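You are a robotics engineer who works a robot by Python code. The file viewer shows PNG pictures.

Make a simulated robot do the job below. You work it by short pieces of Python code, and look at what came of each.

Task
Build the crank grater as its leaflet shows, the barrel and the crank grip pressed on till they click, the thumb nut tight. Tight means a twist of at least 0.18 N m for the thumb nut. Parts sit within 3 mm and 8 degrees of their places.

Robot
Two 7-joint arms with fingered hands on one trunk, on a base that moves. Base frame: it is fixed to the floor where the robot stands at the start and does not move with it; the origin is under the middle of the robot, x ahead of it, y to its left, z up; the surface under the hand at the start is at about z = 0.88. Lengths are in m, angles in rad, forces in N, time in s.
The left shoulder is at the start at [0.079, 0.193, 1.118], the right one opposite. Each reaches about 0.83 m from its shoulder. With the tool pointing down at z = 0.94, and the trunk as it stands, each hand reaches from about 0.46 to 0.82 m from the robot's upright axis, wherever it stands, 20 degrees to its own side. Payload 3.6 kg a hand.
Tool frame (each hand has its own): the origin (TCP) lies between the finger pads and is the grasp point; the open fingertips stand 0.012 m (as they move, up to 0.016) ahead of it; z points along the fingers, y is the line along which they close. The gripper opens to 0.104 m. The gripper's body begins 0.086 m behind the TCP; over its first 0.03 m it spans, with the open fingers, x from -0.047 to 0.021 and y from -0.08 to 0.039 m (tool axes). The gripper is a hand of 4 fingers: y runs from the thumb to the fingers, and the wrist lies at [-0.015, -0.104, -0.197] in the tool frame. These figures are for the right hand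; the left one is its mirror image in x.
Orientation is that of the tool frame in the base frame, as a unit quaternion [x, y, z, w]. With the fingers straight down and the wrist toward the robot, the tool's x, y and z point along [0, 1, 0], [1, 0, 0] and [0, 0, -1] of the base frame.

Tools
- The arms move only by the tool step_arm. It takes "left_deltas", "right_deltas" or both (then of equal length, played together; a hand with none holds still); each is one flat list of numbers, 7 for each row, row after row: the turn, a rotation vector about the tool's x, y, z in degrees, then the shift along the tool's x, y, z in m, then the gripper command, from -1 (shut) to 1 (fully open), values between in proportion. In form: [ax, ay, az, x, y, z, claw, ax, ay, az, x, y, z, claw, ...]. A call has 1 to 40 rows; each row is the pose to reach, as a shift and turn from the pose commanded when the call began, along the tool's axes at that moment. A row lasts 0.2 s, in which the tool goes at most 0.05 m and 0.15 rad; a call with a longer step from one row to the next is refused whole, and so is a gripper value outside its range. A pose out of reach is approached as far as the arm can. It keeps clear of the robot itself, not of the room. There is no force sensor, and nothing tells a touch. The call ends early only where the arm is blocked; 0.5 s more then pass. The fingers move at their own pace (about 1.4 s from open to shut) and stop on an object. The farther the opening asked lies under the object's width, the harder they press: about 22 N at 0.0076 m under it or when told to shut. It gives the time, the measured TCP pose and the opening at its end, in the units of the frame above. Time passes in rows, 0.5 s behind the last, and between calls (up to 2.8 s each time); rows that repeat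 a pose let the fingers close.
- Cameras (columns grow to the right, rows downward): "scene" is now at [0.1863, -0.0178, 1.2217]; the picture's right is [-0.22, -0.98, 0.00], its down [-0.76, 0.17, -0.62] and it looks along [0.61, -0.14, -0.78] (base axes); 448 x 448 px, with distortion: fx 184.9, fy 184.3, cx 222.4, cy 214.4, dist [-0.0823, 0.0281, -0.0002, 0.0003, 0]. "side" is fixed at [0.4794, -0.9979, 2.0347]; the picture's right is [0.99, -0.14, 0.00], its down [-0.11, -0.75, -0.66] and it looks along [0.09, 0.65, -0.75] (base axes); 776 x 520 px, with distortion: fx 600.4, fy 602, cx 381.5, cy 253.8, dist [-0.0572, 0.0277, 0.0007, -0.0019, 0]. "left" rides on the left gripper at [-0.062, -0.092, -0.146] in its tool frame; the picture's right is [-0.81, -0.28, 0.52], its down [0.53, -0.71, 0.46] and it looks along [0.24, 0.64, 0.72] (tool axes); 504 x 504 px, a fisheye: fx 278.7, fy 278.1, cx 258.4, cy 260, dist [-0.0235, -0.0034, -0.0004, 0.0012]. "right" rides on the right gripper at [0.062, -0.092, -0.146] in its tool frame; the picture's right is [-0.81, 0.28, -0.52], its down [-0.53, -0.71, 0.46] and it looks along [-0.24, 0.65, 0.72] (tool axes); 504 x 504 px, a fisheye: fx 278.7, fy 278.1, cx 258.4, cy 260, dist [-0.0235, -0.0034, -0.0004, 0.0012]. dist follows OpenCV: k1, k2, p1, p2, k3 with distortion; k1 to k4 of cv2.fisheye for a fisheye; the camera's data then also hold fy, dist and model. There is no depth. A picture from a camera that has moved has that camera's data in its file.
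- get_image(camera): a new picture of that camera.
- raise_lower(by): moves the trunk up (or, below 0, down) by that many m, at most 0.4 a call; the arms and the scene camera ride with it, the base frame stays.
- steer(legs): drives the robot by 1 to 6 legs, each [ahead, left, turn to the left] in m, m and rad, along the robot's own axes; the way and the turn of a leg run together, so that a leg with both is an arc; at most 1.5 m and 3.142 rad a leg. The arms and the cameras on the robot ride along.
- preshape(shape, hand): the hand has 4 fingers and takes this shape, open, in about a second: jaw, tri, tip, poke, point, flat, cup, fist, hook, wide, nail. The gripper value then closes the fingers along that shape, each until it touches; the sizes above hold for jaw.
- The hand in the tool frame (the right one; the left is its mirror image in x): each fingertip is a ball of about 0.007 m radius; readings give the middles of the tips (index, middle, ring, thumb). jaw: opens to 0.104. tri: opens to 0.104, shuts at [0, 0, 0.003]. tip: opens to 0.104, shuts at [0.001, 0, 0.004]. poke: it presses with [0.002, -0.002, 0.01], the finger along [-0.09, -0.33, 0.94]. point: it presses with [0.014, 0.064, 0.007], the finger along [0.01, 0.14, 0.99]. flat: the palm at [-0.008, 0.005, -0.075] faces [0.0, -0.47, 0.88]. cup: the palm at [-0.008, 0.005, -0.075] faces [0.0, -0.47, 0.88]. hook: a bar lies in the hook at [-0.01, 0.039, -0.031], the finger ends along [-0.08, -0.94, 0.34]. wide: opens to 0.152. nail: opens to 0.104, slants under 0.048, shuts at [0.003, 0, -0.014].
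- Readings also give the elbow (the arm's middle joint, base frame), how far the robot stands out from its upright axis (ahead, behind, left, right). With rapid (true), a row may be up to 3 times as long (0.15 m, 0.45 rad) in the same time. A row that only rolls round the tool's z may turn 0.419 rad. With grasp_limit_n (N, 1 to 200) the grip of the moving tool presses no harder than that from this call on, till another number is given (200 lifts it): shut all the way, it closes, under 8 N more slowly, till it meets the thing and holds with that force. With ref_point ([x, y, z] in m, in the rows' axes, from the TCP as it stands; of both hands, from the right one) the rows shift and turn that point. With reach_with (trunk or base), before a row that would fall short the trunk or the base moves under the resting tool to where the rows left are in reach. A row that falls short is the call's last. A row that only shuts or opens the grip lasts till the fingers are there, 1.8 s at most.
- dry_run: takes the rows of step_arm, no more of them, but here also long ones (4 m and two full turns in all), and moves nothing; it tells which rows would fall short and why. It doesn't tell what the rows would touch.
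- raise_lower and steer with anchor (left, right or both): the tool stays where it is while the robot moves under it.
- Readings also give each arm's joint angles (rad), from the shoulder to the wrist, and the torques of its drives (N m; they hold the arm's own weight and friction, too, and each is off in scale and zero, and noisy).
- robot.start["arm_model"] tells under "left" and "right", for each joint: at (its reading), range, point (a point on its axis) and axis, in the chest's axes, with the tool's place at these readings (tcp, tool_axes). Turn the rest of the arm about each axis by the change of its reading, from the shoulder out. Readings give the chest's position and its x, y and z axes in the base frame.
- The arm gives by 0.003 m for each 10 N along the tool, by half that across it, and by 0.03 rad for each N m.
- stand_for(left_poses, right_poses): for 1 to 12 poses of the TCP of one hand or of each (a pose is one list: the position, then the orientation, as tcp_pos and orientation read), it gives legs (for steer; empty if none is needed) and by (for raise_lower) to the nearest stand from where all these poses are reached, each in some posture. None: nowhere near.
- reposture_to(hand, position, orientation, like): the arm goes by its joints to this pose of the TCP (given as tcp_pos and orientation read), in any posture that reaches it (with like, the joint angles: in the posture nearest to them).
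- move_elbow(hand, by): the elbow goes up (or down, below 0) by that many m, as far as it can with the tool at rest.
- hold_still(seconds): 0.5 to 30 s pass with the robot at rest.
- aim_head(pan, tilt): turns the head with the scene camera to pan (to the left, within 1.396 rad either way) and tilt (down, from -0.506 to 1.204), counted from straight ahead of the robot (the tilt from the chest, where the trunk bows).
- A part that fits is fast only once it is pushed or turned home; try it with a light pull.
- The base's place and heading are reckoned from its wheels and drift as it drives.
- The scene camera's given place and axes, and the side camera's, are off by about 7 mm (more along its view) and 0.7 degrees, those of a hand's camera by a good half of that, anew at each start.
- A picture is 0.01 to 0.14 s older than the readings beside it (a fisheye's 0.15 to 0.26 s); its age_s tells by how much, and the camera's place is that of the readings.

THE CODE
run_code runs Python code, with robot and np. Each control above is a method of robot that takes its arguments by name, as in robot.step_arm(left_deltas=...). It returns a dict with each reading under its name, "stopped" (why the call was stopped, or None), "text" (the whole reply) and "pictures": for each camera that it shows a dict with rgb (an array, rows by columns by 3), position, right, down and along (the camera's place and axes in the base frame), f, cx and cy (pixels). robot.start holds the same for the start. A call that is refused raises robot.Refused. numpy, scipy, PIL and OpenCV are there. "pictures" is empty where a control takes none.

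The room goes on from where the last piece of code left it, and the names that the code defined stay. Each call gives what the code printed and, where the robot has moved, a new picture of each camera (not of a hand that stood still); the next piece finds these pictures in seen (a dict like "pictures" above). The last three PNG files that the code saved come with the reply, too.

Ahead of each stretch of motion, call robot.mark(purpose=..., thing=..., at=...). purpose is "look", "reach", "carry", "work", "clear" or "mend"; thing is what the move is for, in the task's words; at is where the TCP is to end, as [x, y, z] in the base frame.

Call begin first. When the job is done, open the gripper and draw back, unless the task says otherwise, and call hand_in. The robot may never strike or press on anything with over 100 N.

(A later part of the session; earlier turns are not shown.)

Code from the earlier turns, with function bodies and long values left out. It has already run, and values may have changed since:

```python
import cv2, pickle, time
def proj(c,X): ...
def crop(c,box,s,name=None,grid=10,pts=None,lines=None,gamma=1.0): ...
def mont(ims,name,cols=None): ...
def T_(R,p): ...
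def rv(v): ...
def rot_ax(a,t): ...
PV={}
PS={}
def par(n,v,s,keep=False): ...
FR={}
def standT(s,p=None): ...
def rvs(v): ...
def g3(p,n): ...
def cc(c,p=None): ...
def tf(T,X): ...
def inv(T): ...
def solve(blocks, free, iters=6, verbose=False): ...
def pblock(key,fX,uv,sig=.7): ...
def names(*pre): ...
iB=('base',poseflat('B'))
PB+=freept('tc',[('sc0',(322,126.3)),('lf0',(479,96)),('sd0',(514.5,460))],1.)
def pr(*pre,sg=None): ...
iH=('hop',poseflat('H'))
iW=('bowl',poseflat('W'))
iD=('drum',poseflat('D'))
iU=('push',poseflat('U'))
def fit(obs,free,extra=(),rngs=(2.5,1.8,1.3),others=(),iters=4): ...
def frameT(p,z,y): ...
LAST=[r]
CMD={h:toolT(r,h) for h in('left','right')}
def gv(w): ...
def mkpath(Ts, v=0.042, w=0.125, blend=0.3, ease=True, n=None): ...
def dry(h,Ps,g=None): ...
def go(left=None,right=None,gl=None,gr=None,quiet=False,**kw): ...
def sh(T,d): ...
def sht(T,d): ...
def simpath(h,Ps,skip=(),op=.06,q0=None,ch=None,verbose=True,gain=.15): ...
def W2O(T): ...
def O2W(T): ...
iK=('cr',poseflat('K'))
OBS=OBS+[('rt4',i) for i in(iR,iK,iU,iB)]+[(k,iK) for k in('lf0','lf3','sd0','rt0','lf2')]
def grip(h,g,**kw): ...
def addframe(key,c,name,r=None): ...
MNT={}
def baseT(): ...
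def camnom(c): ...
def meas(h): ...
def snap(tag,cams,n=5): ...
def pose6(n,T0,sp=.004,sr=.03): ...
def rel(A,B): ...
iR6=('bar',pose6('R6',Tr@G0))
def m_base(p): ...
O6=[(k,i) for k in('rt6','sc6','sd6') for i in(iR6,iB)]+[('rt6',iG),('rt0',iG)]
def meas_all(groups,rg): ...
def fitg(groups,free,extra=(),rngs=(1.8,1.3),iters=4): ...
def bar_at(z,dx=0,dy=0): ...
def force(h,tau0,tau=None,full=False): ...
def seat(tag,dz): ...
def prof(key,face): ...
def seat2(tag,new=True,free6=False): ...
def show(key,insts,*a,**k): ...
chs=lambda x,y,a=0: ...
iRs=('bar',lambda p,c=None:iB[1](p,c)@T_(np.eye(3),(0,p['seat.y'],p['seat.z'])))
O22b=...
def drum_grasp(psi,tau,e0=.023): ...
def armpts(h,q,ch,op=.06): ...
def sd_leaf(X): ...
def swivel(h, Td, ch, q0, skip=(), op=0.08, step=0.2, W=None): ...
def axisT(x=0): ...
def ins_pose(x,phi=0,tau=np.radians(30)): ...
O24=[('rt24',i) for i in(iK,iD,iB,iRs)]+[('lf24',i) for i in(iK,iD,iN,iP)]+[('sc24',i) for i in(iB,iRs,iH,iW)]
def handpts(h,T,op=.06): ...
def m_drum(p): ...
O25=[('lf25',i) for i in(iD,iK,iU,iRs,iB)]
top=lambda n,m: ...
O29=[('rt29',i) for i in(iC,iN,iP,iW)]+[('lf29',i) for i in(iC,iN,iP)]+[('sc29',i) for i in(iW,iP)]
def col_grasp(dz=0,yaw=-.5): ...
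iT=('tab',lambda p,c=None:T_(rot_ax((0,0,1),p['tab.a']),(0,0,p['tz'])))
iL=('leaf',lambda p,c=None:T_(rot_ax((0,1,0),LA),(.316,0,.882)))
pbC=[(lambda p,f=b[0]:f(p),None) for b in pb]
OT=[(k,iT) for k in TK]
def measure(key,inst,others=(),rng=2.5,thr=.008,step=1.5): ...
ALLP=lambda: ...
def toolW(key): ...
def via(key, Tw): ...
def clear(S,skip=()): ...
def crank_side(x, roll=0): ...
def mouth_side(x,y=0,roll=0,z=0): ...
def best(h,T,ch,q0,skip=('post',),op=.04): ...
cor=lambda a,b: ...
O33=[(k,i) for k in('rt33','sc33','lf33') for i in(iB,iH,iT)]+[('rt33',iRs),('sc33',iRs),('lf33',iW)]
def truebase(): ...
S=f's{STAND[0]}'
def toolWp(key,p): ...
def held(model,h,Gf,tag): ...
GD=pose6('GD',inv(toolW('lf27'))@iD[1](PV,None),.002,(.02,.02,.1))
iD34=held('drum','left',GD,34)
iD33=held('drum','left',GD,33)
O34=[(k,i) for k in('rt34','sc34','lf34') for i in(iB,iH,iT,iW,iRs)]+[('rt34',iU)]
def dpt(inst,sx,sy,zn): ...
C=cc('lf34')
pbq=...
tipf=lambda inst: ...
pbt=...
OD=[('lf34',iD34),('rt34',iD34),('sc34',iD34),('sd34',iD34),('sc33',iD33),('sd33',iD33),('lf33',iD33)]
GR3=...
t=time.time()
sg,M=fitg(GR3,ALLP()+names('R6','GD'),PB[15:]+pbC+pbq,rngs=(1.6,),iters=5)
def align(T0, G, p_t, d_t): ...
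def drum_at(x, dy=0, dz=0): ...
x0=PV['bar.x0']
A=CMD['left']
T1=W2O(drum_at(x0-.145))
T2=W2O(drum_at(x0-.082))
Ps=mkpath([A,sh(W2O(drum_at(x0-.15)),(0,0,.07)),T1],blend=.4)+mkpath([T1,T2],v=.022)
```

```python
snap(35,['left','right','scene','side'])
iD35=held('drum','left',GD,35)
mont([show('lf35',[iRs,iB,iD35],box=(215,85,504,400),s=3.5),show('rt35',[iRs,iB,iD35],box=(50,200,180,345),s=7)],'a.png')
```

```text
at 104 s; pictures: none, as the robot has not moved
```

View /workdir/runs/start0/a.png

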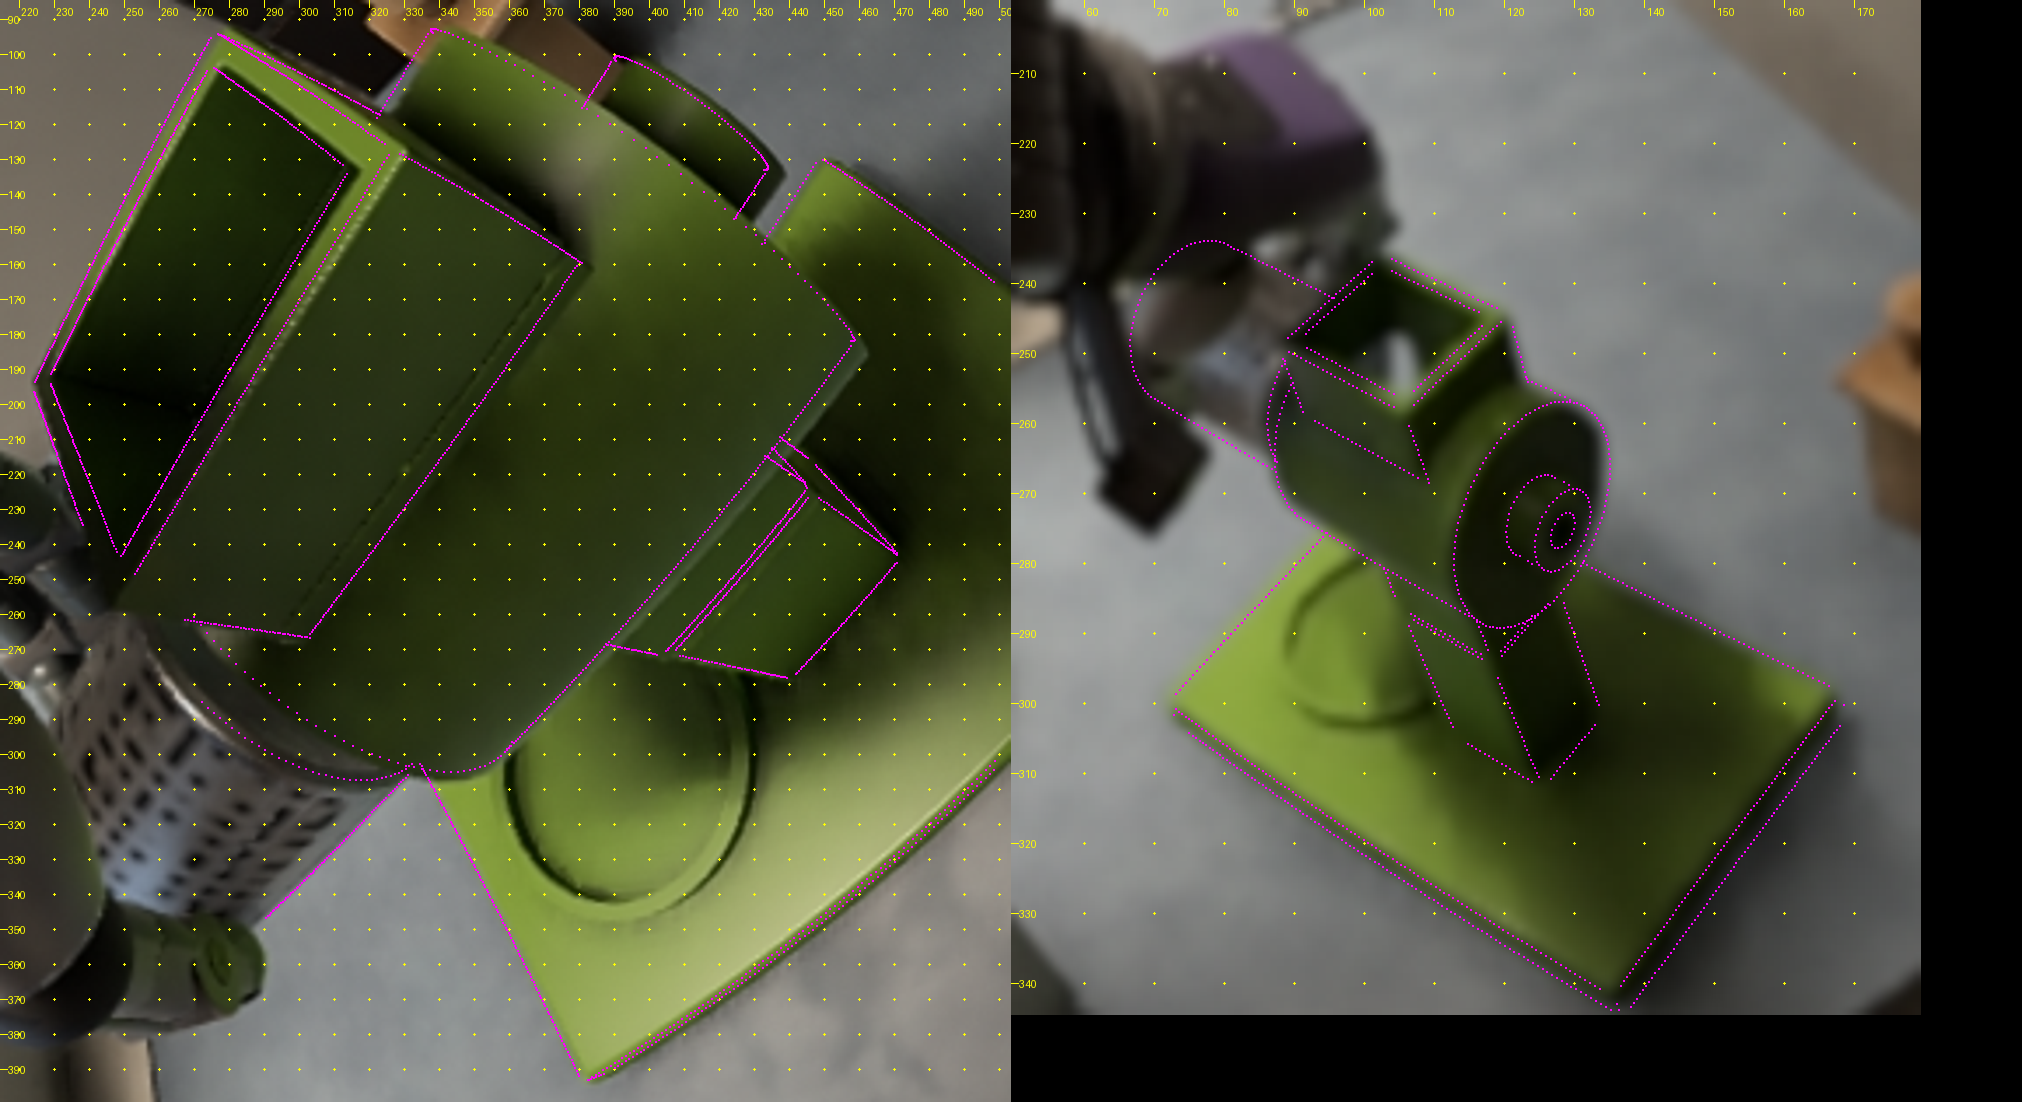

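```python
par('seat.x',0,.001)
for i in range(3): par(f'seat.r{i}',0,.006)
PS['seat.y']=(0,.0006)
def seatT(p): return iB[1](p,None)@T_(rvs(g3(p,'seat.r')),(p['seat.x'],p['seat.y'],p['seat.z']))
iRs_old=iRs;iRs=('bar',lambda p,c=None:seatT(p))
swap=lambda G_:[([(k,iRs if i is iRs_old else i) for k,i in obs],[iRs if i is iRs_old else i for i in oth]) for obs,oth in G_]
GR3=swap(GR3)
def axisT(x=0): return seatT(PV)@T_(np.eye(3),(x,0,PV['bar.H']))
def loosen(key,sp=.0008,sr=.002):
    for i in range(3): PS[f'{key}.t{i}']=(0,sp);PS[f'{key}.r{i}']=(0,sr)
loosen('lf35',.0012,.002)
O35=[('lf35',iRs),('lf35',iB),('lf35',iW),('lf35',iT),('rt35',iRs),('rt35',iB),('sd35',iRs),('sd35',iB)]
sg,M=fit(O35[:3],names('lf35'),rngs=(6,4,2.5),others=[iB,iRs,iD35]);pr('lf35')
GR4=GR3+[(O35,[iB,iRs,iD35,iL])]
sg,M=fitg(GR4,ALLP()+names('R6','GD'),PB[15:]+pbC+pbq,rngs=(2.,1.5),iters=3)
pr('left','lf35');pr('B','bar','seat','s7','tz')
def drel(Td): 
    d=inv(axisT())@Td;return dict(end=(d[:3,3]*1e3).round(1),front=(tf(d,np.array([0,0,PV['drum.h']]))*1e3).round(1),tip=(tf(d,np.array([0,0,PV['drum.th']]))*1e3).round(1),sq=round(float(np.degrees(np.arctan2(d[2,0],d[1,0]))%90),1))
print(drel(iD35[1](PV)),'mouth',PV['bar.x0'])
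show('lf35',[iRs,iB,iD35],box=(215,85,504,400),s=3.5,name='b.png',gamma=.7)
```

```text
lf35.r0=-0.0042, lf35.t0=-0.0002, lf35.r1=-0.0018, lf35.t1=-0.0012, lf35.r2=-0.0036, lf35.t2=0.0021
left.r0=-0.0065, left.t0=0.0003, left.r1=0.0074, left.t1=-0.0010, left.r2=0.0005, left.t2=0.0043, left.f=0.0019, lf35.r0=-0.0026, lf35.t0=0.0001, lf35.r1=-0.0022, lf35.t1=-0.0006, lf35.r2=0.0001, lf35.t2=0.0018
tz=0.8798, B.x=0.5530, B.y=-0.4369, B.a=-1.1954, bar.fx=0.0201, bar.fy=0.0167, bar.H=0.0575, bar.R=0.0323, bar.x0=-0.0349, bar.x1=0.0393, bar.cx0=-0.0258, bar.cx1=0.0257, bar.cy=0.0207, bar.ct=0.1073, bar.cw=0.0038, bar.br=0.0117, bar.bx=0.0502, bar.ri=0.0273, bar.hr=0.0051, seat.z=0.0788, seat.y=-0.0001, s7.x=0.0012, s7.y=-0.0195, s7.a=0.0063, s7.z=-0.0001, seat.x=0.0002, seat.r0=-0.0081, seat.r1=0.0210, seat.r2=-0.0091
{'end': array([-118.8,    3.5,   -3.5]), 'front': array([-49.1,   4.3,  -1.5]), 'tip': array([ 1. ,  4.9, -0.1]), 'sq': 22.4} mouth -0.03485409762732469
at 104 s; pictures: b.png
```

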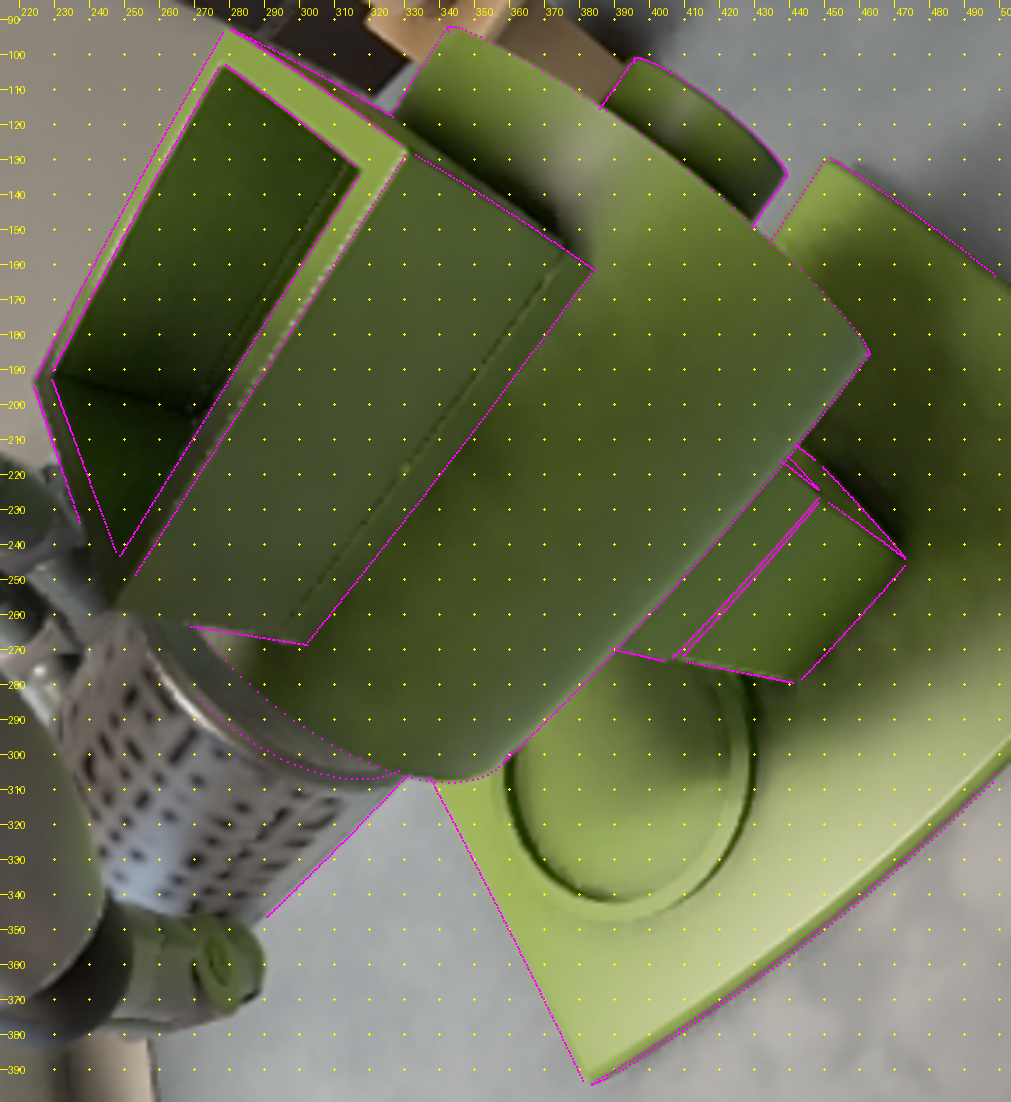

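```python
def relcmd(h,key,Tw): return CMD[h]@inv(toolW(key))@Tw     # command that shifts the tool from its seen pose to Tw
x0=PV['bar.x0'];DH=PV['drum.h']
Tn=relcmd('left','lf35',drum_at(x0-DH-.004));print(rel(CMD['left'],Tn))
m=go(left=mkpath([CMD['left'],Tn],n=4))
def look_drum(tag):
    snap(tag,['left','right']);k=f'lf{tag}';loosen(k,.0012,.002)
    for i in range(3): PV[f'{k}.t{i}']=PV[f'lf35.t{i}'];PV[f'{k}.r{i}']=PV[f'lf35.r{i}']
    n=f'GD{tag}';g=pose6(n,GD(PV),.0007,(.012,.012,.001));iDx=held('drum','left',g,tag)
    fit([(k,iRs),(k,iB),(k,iW),(k,iDx)],names(k,n),rngs=(4,2.5,1.5),others=[iB,iRs,iDx]);pr(k,n);print(drel(iDx[1](PV)),force('left',tauL))
    show(k,[iRs,iB,iDx],box=(215,85,504,400),s=3,name='b.png',gamma=.7);return iDx
tauL=m['left_joint torques'];iD36=look_drum(36)
```

```text
[-7.7 -3.7 -7.5  0.1  1.6  0.9]
left t 105.0 pos [0.5215, -0.3406, 1.0211] off(tool,mm) [0.7 2.2 1.3] deg [-0.16 -0.16 -0.05] w 0.042 q [1.878, 0.454, -1.497, 1.477, 0.661, -1.515, 0.679] elb [0.1903, -0.3457, 1.1954] chest [0.063, -0.7582, 1.2297]
lf36.r0=-0.0014, lf36.t0=0.0002, lf36.r1=-0.0009, lf36.t1=-0.0020, lf36.r2=-0.0006, lf36.t2=0.0025, GD36.r0=-0.0093, GD36.t0=0.0001, GD36.r1=-0.0043, GD36.t1=0.0004, GD36.r2=0.0000, GD36.t2=-0.0004
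{'end': array([-109. ,   -0.3,    0.3]), 'front': array([-39.3,  -1.2,   0.7]), 'tip': array([10.9, -1.9,  1. ]), 'sq': 22.0} [-0.  0.  0. -0.  0.  0.]
at 105 s; pictures: scene, left, side, b.png
```

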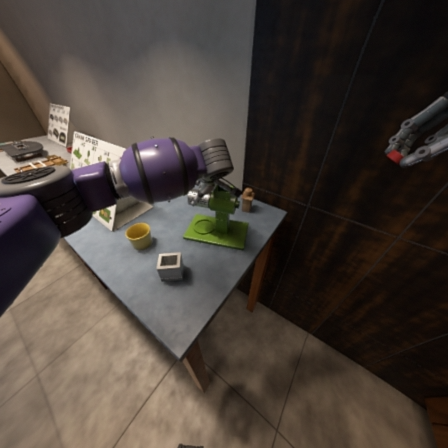

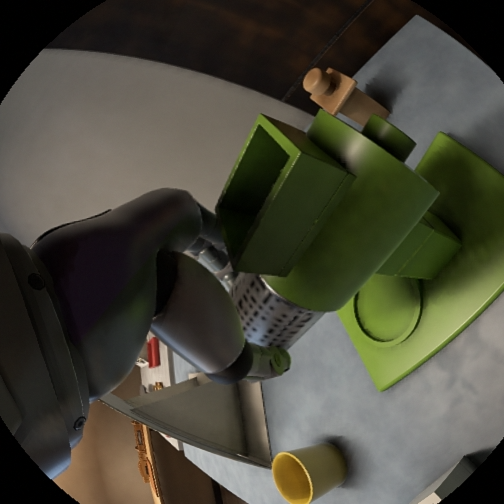

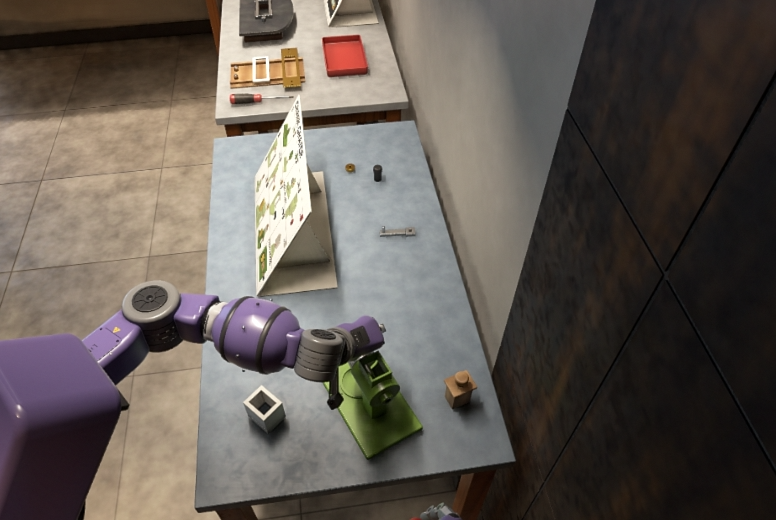

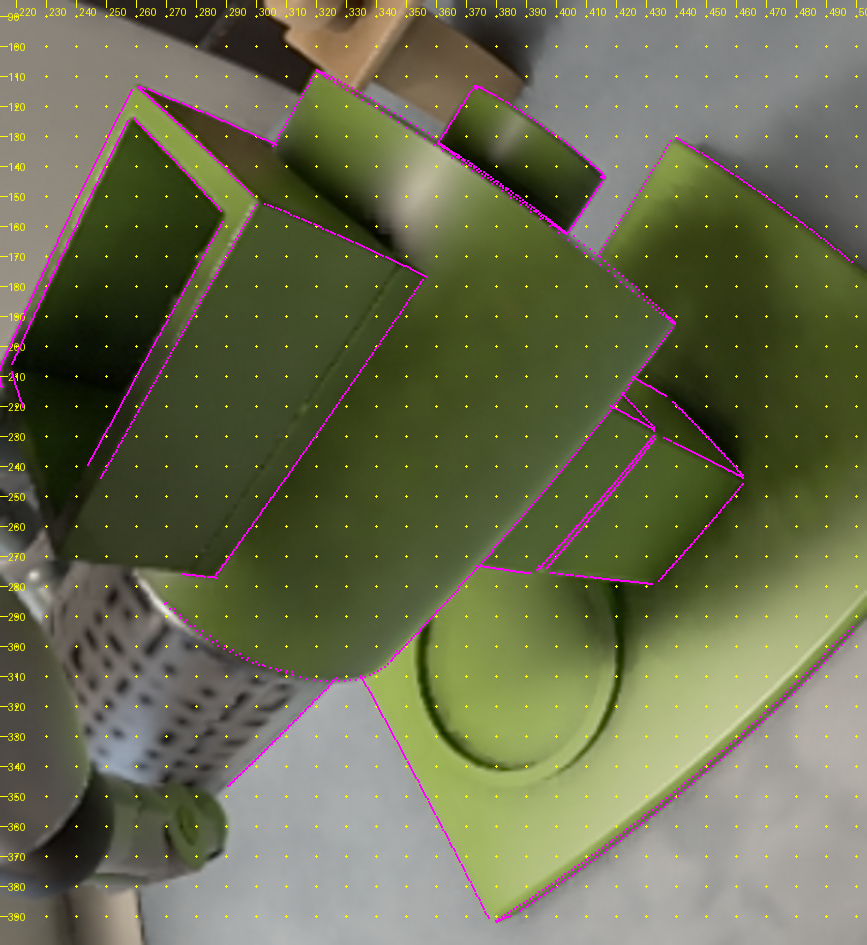

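```python
robot.mark(purpose="carry",thing="drum",at=[0.534,-0.372,1.019])
print(drel(toolW('lf36')@GD(PV)))
Tn=relcmd('left','lf36',drum_at(x0-DH+.012,.0002,0));print(rel(CMD['left'],Tn))
A=CMD['left'];ax=W2O(axisT())[:3,0]
Ps=[sh(Tn,-ax*d) for d in(.014,.011,.008,.004,.001,0)]
m=go(left=Ps);iD37=look_drum(37)
```

```text
{'end': array([-108.6,   -0.3,   -0.1]), 'front': array([-38.9,  -0.7,  -0.2]), 'tip': array([11.2, -1. , -0.2]), 'sq': 22.0}
[-13.7   1.   -8.3   0.2  -0.1  -0.3]
left t 106.4 pos [0.5277, -0.3542, 1.0205] off(tool,mm) [1.4 2.5 2.2] deg [-0.09 -0.06 -0.15] w 0.042 q [1.874, 0.41, -1.494, 1.454, 0.654, -1.539, 0.696] elb [0.2011, -0.3527, 1.1936] chest [0.0631, -0.7582, 1.2297]
lf37.r0=-0.0001, lf37.t0=-0.0007, lf37.r1=-0.0018, lf37.t1=-0.0008, lf37.r2=-0.0009, lf37.t2=0.0020, GD37.r0=-0.0000, GD37.t0=0.0001, GD37.r1=0.0001, GD37.t1=0.0000, GD37.r2=0.0000, GD37.t2=-0.0000
{'end': array([-94.6,   0.2,   0.4]), 'front': array([-24.9,   0.4,   0.3]), 'tip': array([25.2,  0.6,  0.2]), 'sq': 22.0} [ 1.48 -0.5  -0.68  0.29  0.2   0.27]
at 106 s; pictures: scene, left, side, b.png
```

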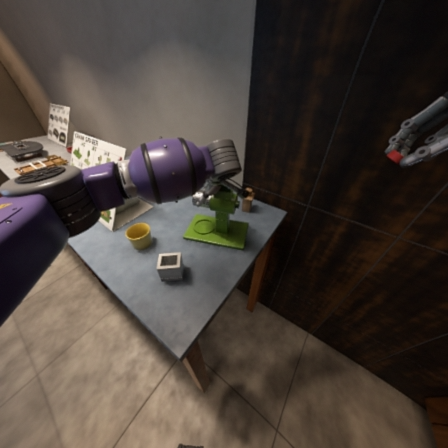

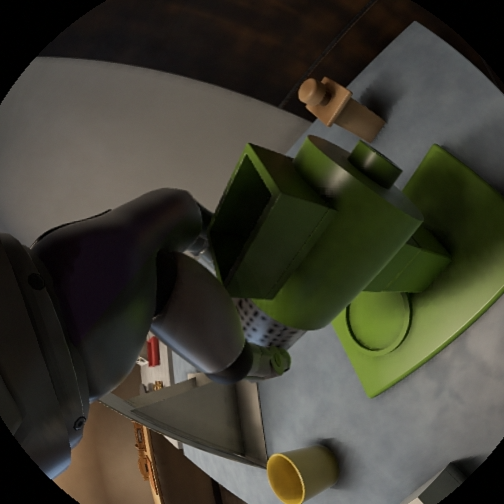

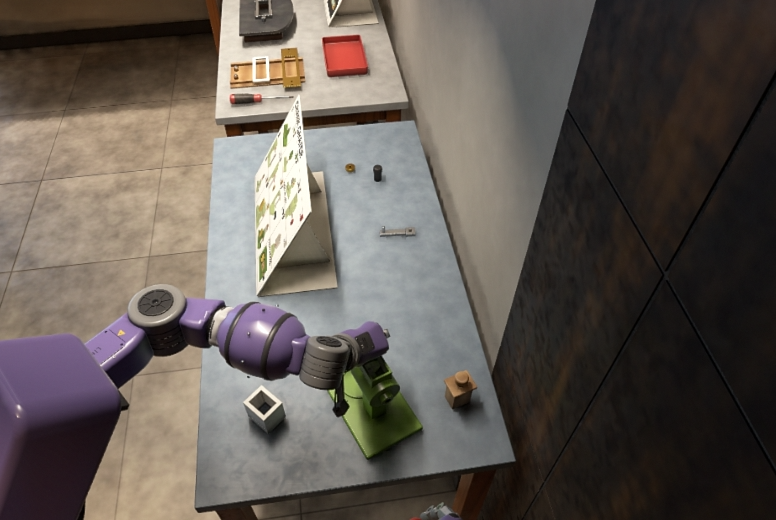

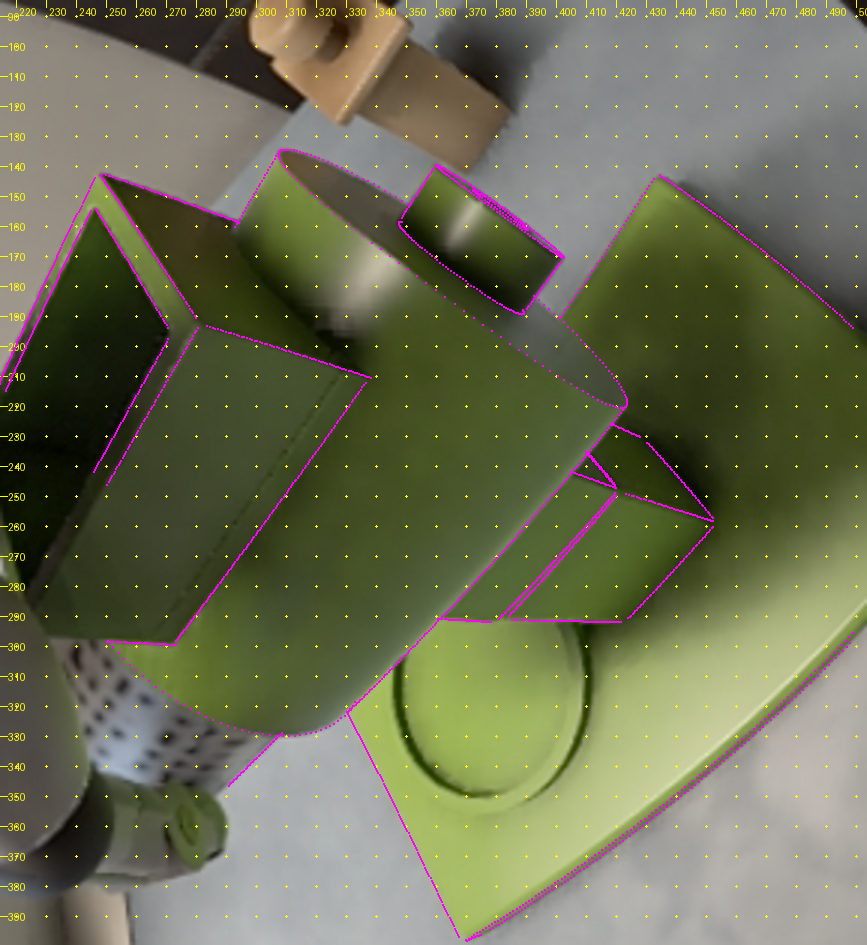

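```python
A=CMD['left'];Ps=[sh(A,ax*d) for d in(.003,.007,.011,.0145,.0165)]
m=go(left=Ps);iD38=look_drum(38);print(m['left_fingertips'])
show('rt38',[iRs,iB,iD38],box=(50,200,180,345),s=6,name='a.png',gamma=.7)
```

```text
left t 107.9 pos [0.5339, -0.3702, 1.0224] off(tool,mm) [ 2.   2.7 -0.1] deg [-0.09 -0.06 -0.15] w 0.042 q [1.873, 0.367, -1.491, 1.438, 0.649, -1.562, 0.712] elb [0.2097, -0.3615, 1.1919] chest [0.0631, -0.7581, 1.2297]
lf38.r0=0.0007, lf38.t0=-0.0007, lf38.r1=0.0009, lf38.t1=-0.0013, lf38.r2=-0.0001, lf38.t2=0.0011, GD38.r0=0.0000, GD38.t0=0.0000, GD38.r1=0.0000, GD38.t1=0.0000, GD38.r2=0.0000, GD38.t2=0.0000
{'end': array([-75.6,   0.1,   1.1]), 'front': array([-5.9,  0.2,  1. ]), 'tip': array([44.3,  0.2,  0.9]), 'sq': 22.0} [ 0.64 -1.9  -0.64  0.38  0.04  0.18]
[[-0.0098, 0.0304, 0.0046], [0.0095, 0.03, 0.0045], [0.0267, -0.0048, -0.0658], [-0.0014, -0.0323, 0.0023]]
at 108 s; pictures: scene, left, side, b.png, a.png
```

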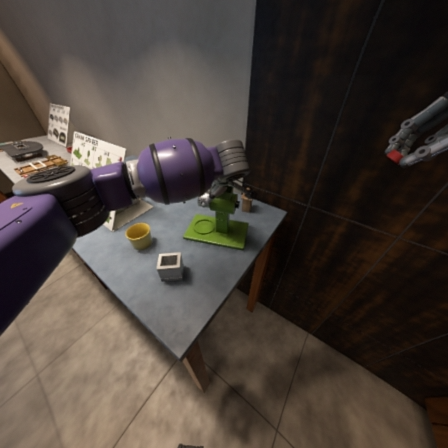

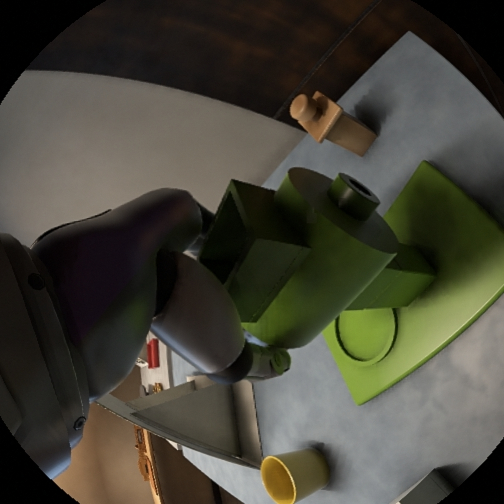

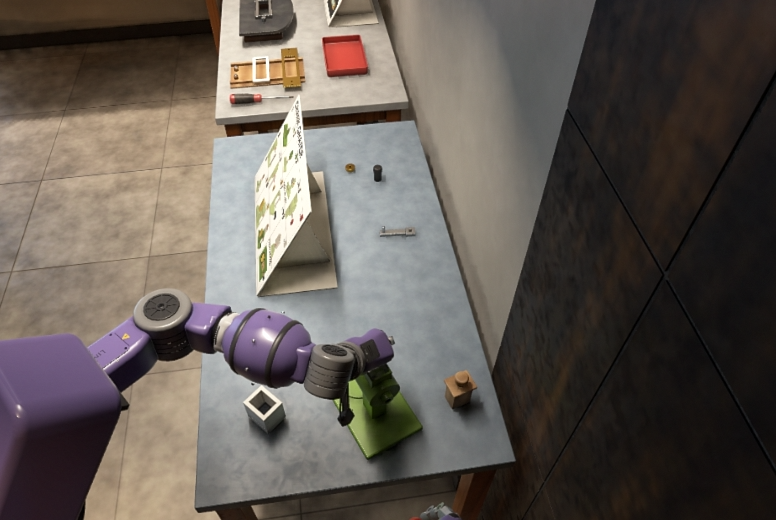

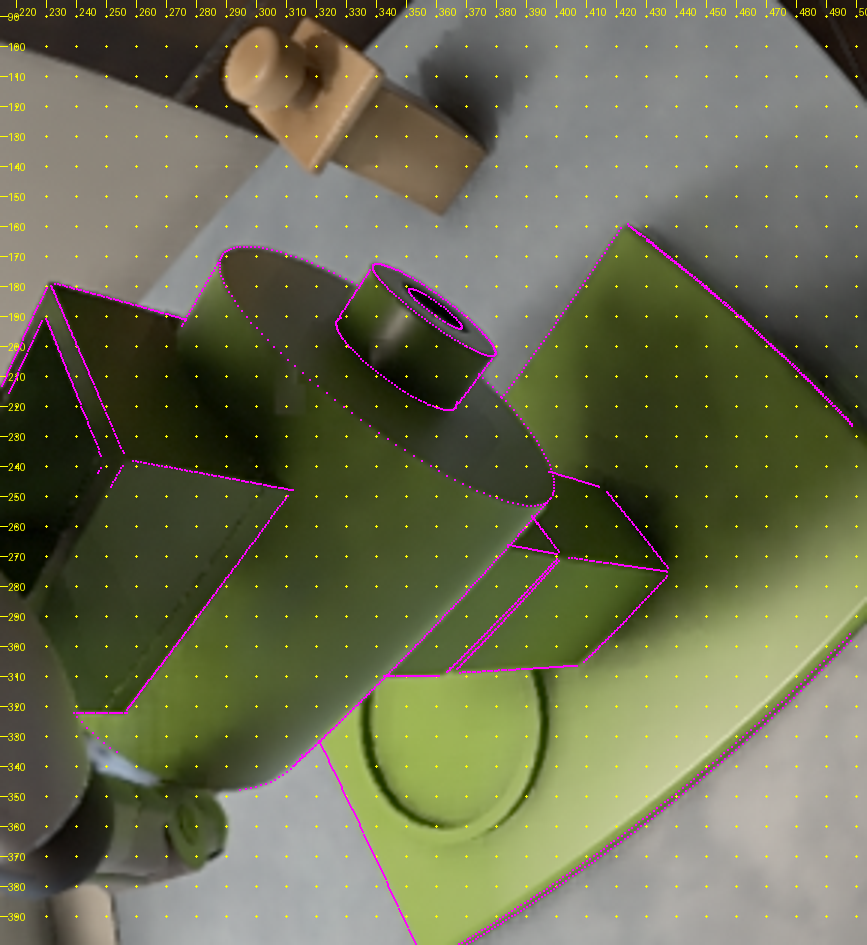

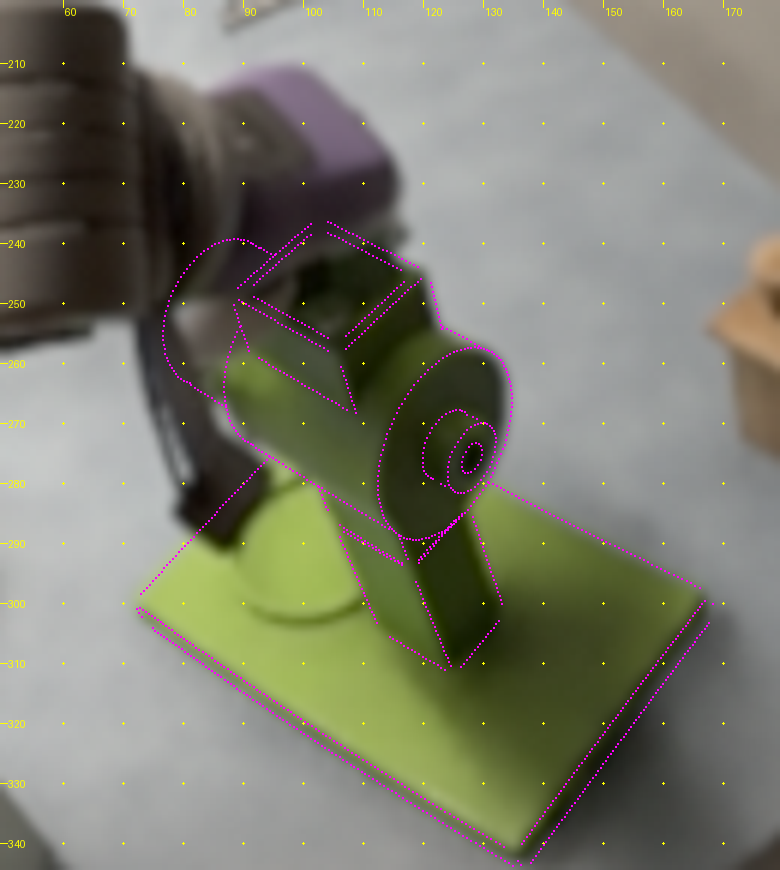

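```python
def push_pose(xc,tilt=np.radians(58),w=.030):
    # thumb and index ball centres both at xc along the barrel's axis, either side of it
    A=axisT(xc);a,n,u=A[:3,0],A[:3,1],A[:3,2];th=np.array([0,-w/2-.007,.003]);ix=np.array([-.009,w/2+.007,.0035])
    R=frameT((0,0,0),a*np.cos(tilt)-u*np.sin(tilt),n)[:3,:3];d=R@(ix-th);R=rot_ax(u,np.arctan2(d@a,d@n))@R
    return T_(R,A[:3,3]-R@(th+ix)/2)
off=inv(toolW('lf38'))@O2W(CMD['left'])      # command minus seen pose, kept for the next moves
cm=lambda Tw:W2O(Tw@T_(np.eye(3),off[:3,3]))
robot.mark(purpose="work",thing="drum",at=[0.54,-0.385,1.02])
A=CMD['left'];m=go(left=[A,A],gl=[gv(.062),gv(.072)],quiet=True)
Ps=mkpath([A,sh(A,-ax*.045+[0,0,.003]),cm(push_pose(-.105)),cm(push_pose(-.097))],v=.03);n=len(Ps)
print(np.array([tf(inv(axisT()),O2W(P_)[:3,3]) for P_ in Ps]).round(3))
g=[gv(.072)]*4+[gv(.03)]*(n-4);simpath('left',Ps,gain=0,skip=('post',))
if dry('left',Ps): m=go(left=Ps,gl=g);print(m['left_fingertips'])
snap(39,['left','right','scene','side']);loosen('lf39',.0012,.002)
def drum_in(n,x,sq=22):
    T=axisT(x)@T_(rot_ax((1,0,0),np.radians(sq))@np.array([[0,0,1.],[1,0,0],[0,1,0]]),(0,0,0));return ('drum',pose6(n,T,(.001,.001,.005),(.02,.02,.3)))
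iD39=drum_in('D39',-.0756)
show('lf39',[iRs,iB,iD39],box=(200,120,504,420),s=3.2,name='b.png',gamma=.7)
```

```text
[[-0.062 -0.001  0.005]
 [-0.085 -0.001  0.006]
 [-0.094 -0.002  0.006]
 [-0.097 -0.002  0.006]
 [-0.099 -0.002  0.006]
 [-0.1   -0.003  0.005]
 [-0.102 -0.003  0.005]
 [-0.103 -0.003  0.004]
 [-0.105 -0.004  0.004]
 [-0.106 -0.004  0.003]
 [-0.107 -0.004  0.003]
 [-0.107 -0.004  0.002]
 [-0.101 -0.004  0.002]]
left 13 rows; err 0.0 lim (0.45, 6, 0) {} end q [ 1.55  0.82 -1.04  1.48  1.26 -0.94  0.78] elbow [ 0.078 -0.292  1.14 ]
dry: every row is in reach
left t 112.6 pos [0.5153, -0.3248, 1.0208] off(tool,mm) [-1.   4.1  0.3] deg [-0.07 -0.07 -0.24] w 0.0284 q [1.564, 0.806, -1.04, 1.466, 1.264, -0.944, 0.784] elb [0.0801, -0.2892, 1.1397] chest [0.0623, -0.7585, 1.2273]
[[-0.0078, 0.0226, 0.0031], [0.0091, 0.0216, 0.003], [0.0252, -0.0073, -0.0549], [-0.0003, -0.0229, 0.0029]]
at 113 s; pictures: scene, left, side, b.png
```

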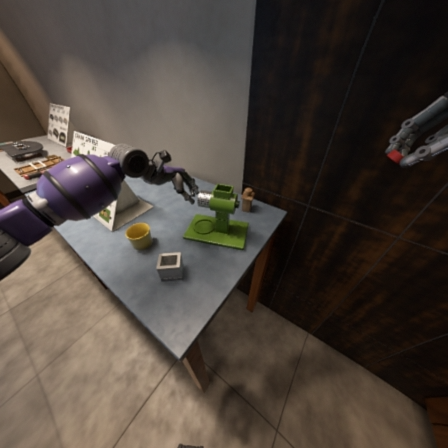

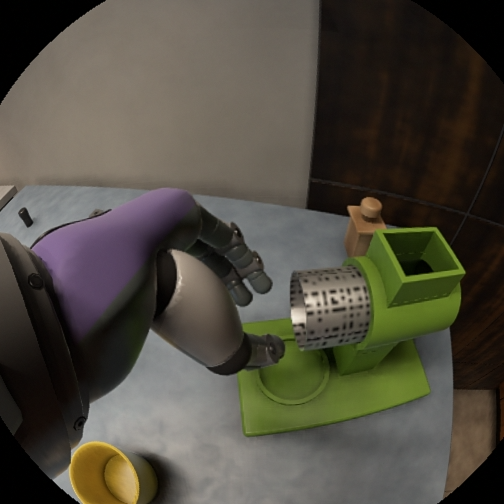

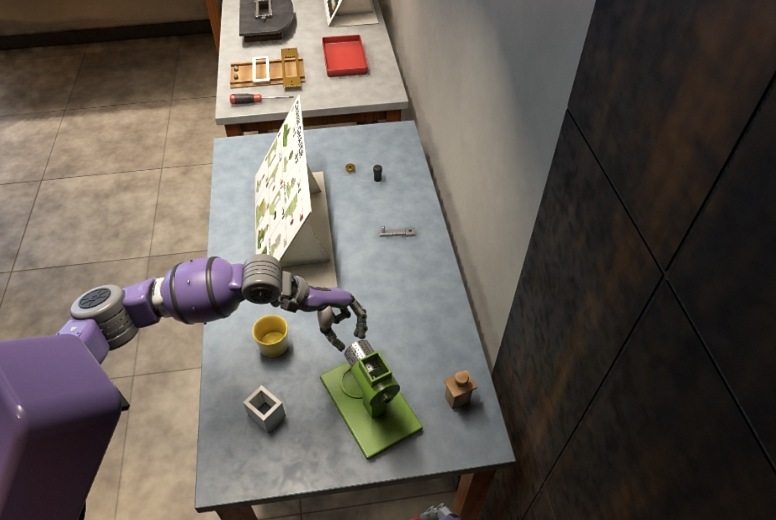

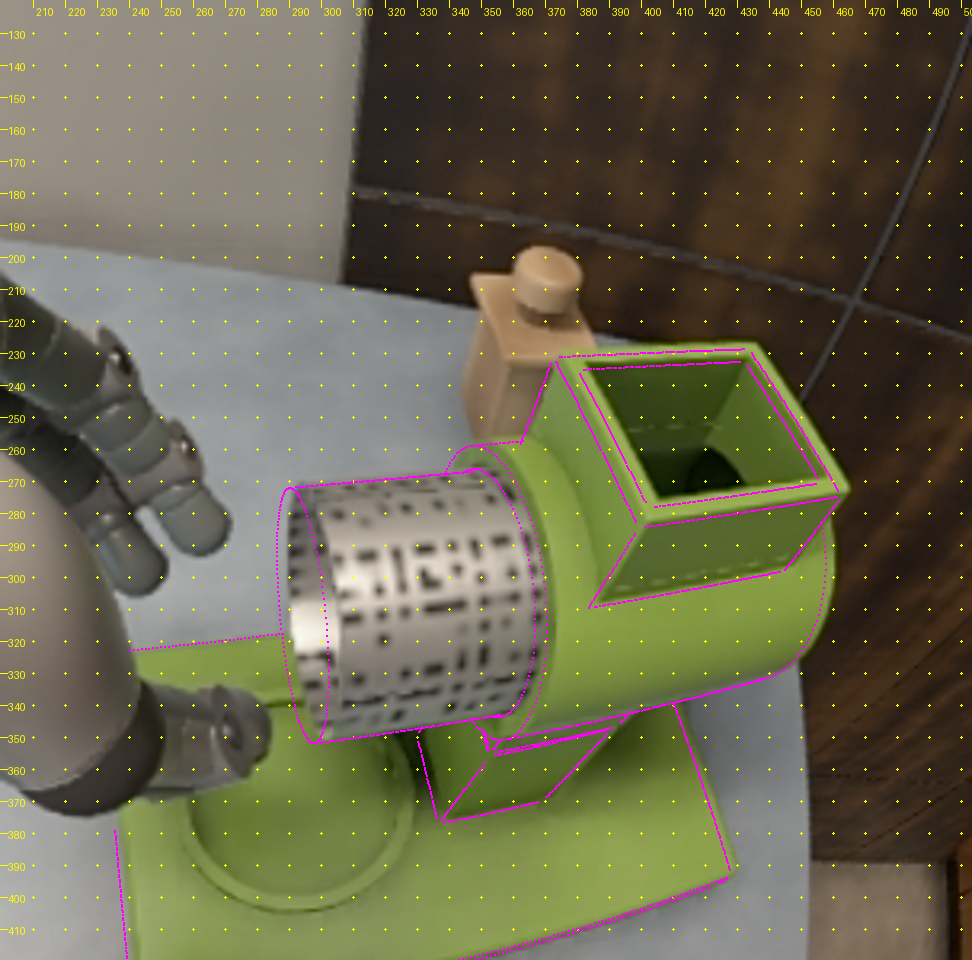

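```python
def locate(key,insts,others,free=(),rngs=(5,3,1.6),sp=.0012):
    loosen(key,sp,.002);return fit([(key,i) for i in insts],names(key)+list(free),rngs=rngs,others=others)
def tips(key):
    h=FR[key]['name'];return (tf(inv(axisT())@toolW(key),np.array(LAST[0][h+'_fingertips']))*1e3).round(1)
locate('lf39',[iRs,iB,iW,iD39],[iRs,iB,iD39],names('D39'));pr('lf39');print(drel(iD39[1](PV)));print(tips('lf39'))
Tn=relcmd('left','lf39',push_pose(-.0395));print(rel(CMD['left'],Tn))
Ps=[sh(Tn,-ax*d) for d in(.050,.044,.038,.031,.024,.017,.011,.006,.003)]
tauL=LAST[0]['left_joint torques'];m=go(left=Ps);print(force('left',tauL))
snap(40,['left','right','scene','side']);iD40=drum_in('D40',-.037)
locate('lf40',[iRs,iB,iW],[iRs,iB]);print(tips('lf40'))
mont([show('lf40',[iRs,iB,iD40],box=(220,200,470,400),s=3.8,gamma=.7),show('rt40',[iRs,iD40],box=(100,245,160,305),s=12,gamma=.7)],'b.png')
```

```text
lf39.r0=0.0004, lf39.t0=-0.0007, lf39.r1=-0.0034, lf39.t1=0.0011, lf39.r2=0.0023, lf39.t2=0.0012
{'end': array([-74.8,   0.1,  -0.4]), 'front': array([-5. ,  0.1, -0.2]), 'tip': array([45.1,  0.1, -0. ]), 'sq': 23.5}
[[ -97.7   23.     2.5]
 [-111.7   19.4   -6.3]
 [-149.9  -17.    34.5]
 [ -95.8  -22.9   -1.2]]
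[-47.1 -10.5  29.9   0.1  -0.3   0.2]
left t 114.8 pos [0.5303, -0.374, 1.0203] off(tool,mm) [ 1.   1.8 -2. ] deg [-0.06 -0.24 -0.1 ] w 0.0304 q [1.581, 0.749, -1.091, 1.543, 1.157, -0.949, 0.949] elb [0.0995, -0.3, 1.135] chest [0.0626, -0.7575, 1.2269]
[-0.04 -2.9  -0.3   0.06 -0.08  0.01]
[[-44.7  21.9   2.3]
 [-58.6  18.4  -6.7]
 [-97.4 -17.8  33.8]
 [-45.1 -24.   -1.9]]
at 115 s; pictures: scene, left, side, b.png
```

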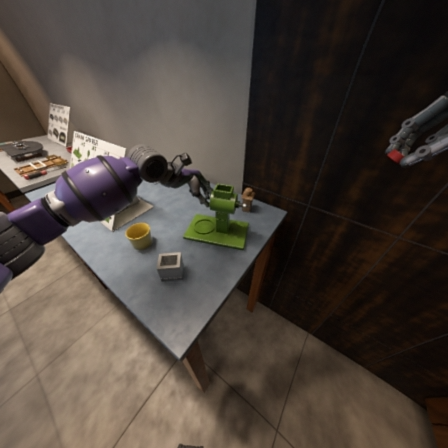

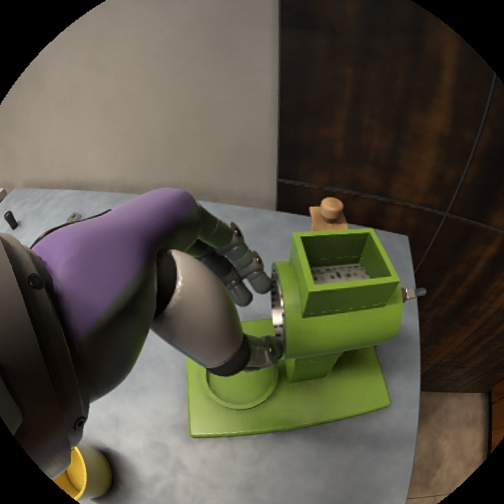

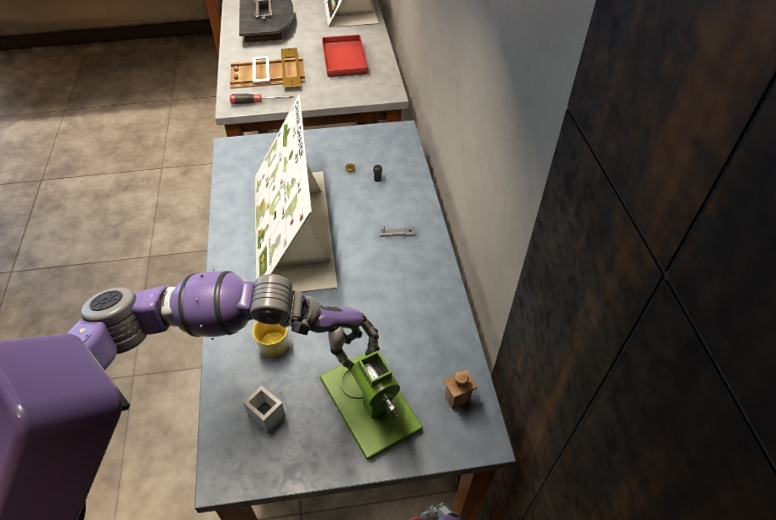

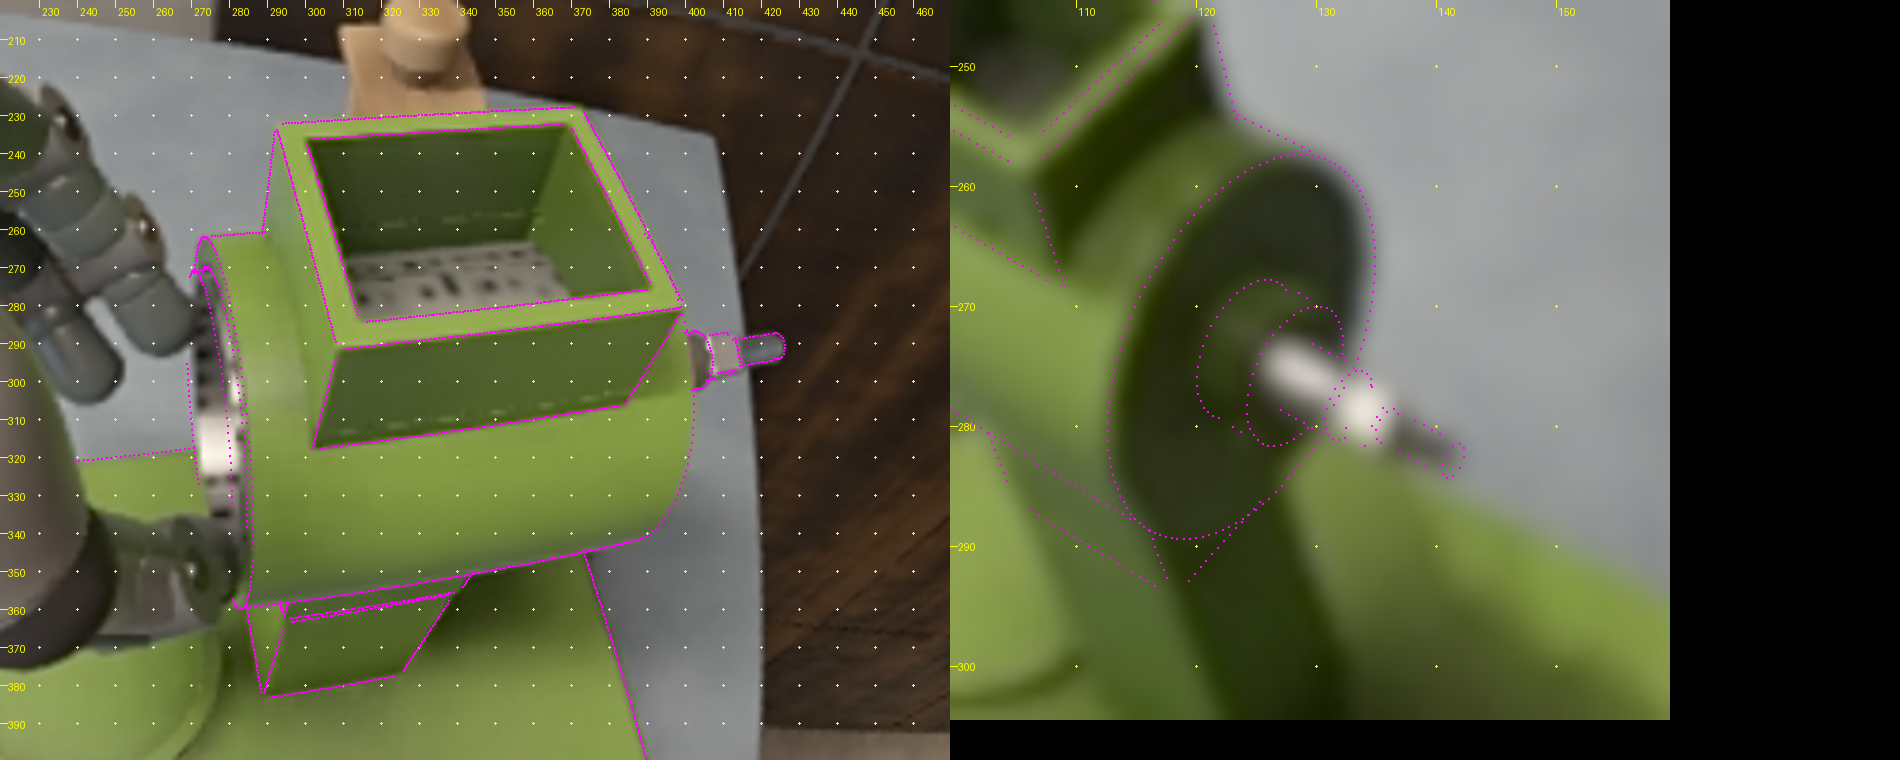

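```python
fit([('lf40',iD40),('rt40',iD40)],names('D40'),rngs=(2.5,1.5),others=[iRs,iD40]);print(drel(iD40[1](PV)))
A=CMD['left'];m=go(left=[sh(A,ax*.002),sh(A,ax*.0035)]);print(force('left',tauL))
snap(41,['left','right']);iD41=drum_in('D41',-.0365)
locate('lf41',[iRs,iB,iW],[iRs,iB]);print(tips('lf41'))
fit([('lf41',iD41),('rt41',iD41)],names('D41'),rngs=(2.5,1.5),others=[iRs,iD41]);print(drel(iD41[1](PV)))
mont([crop(FR[k],(380,270,440,315),12,gamma=.7) for k in('lf40','lf41')]+[crop(FR[k],(255,255,315,370),5,gamma=.7) for k in('lf40','lf41')],'b.png',2)
```

```text
{'end': array([-36. ,   0.2,  -1. ]), 'front': array([33.7,  0.5, -1.3]), 'tip': array([83.9,  0.6, -1.4]), 'sq': 20.0}
left t 115.7 pos [0.5318, -0.3745, 1.0184] off(tool,mm) [ 3.8  3.4 -1.6] deg [-0.08 -0.07  0.01] w 0.0311 q [1.581, 0.744, -1.091, 1.543, 1.15, -0.951, 0.953] elb [0.0997, -0.3, 1.1358] chest [0.0624, -0.7573, 1.2269]
[ 2.94 -5.65 -0.73  0.12  0.17  0.04]
[[-43.3  22.5   1.4]
 [-57.3  19.   -7.6]
 [-96.2 -17.   32.9]
 [-43.9 -22.7  -2.7]]
{'end': array([-35.6,   0.3,   0.2]), 'front': array([34.1,  0.6, -0.7]), 'tip': array([84.2,  0.8, -1.3]), 'sq': 23.4}
at 116 s; pictures: scene, side, b.png
```

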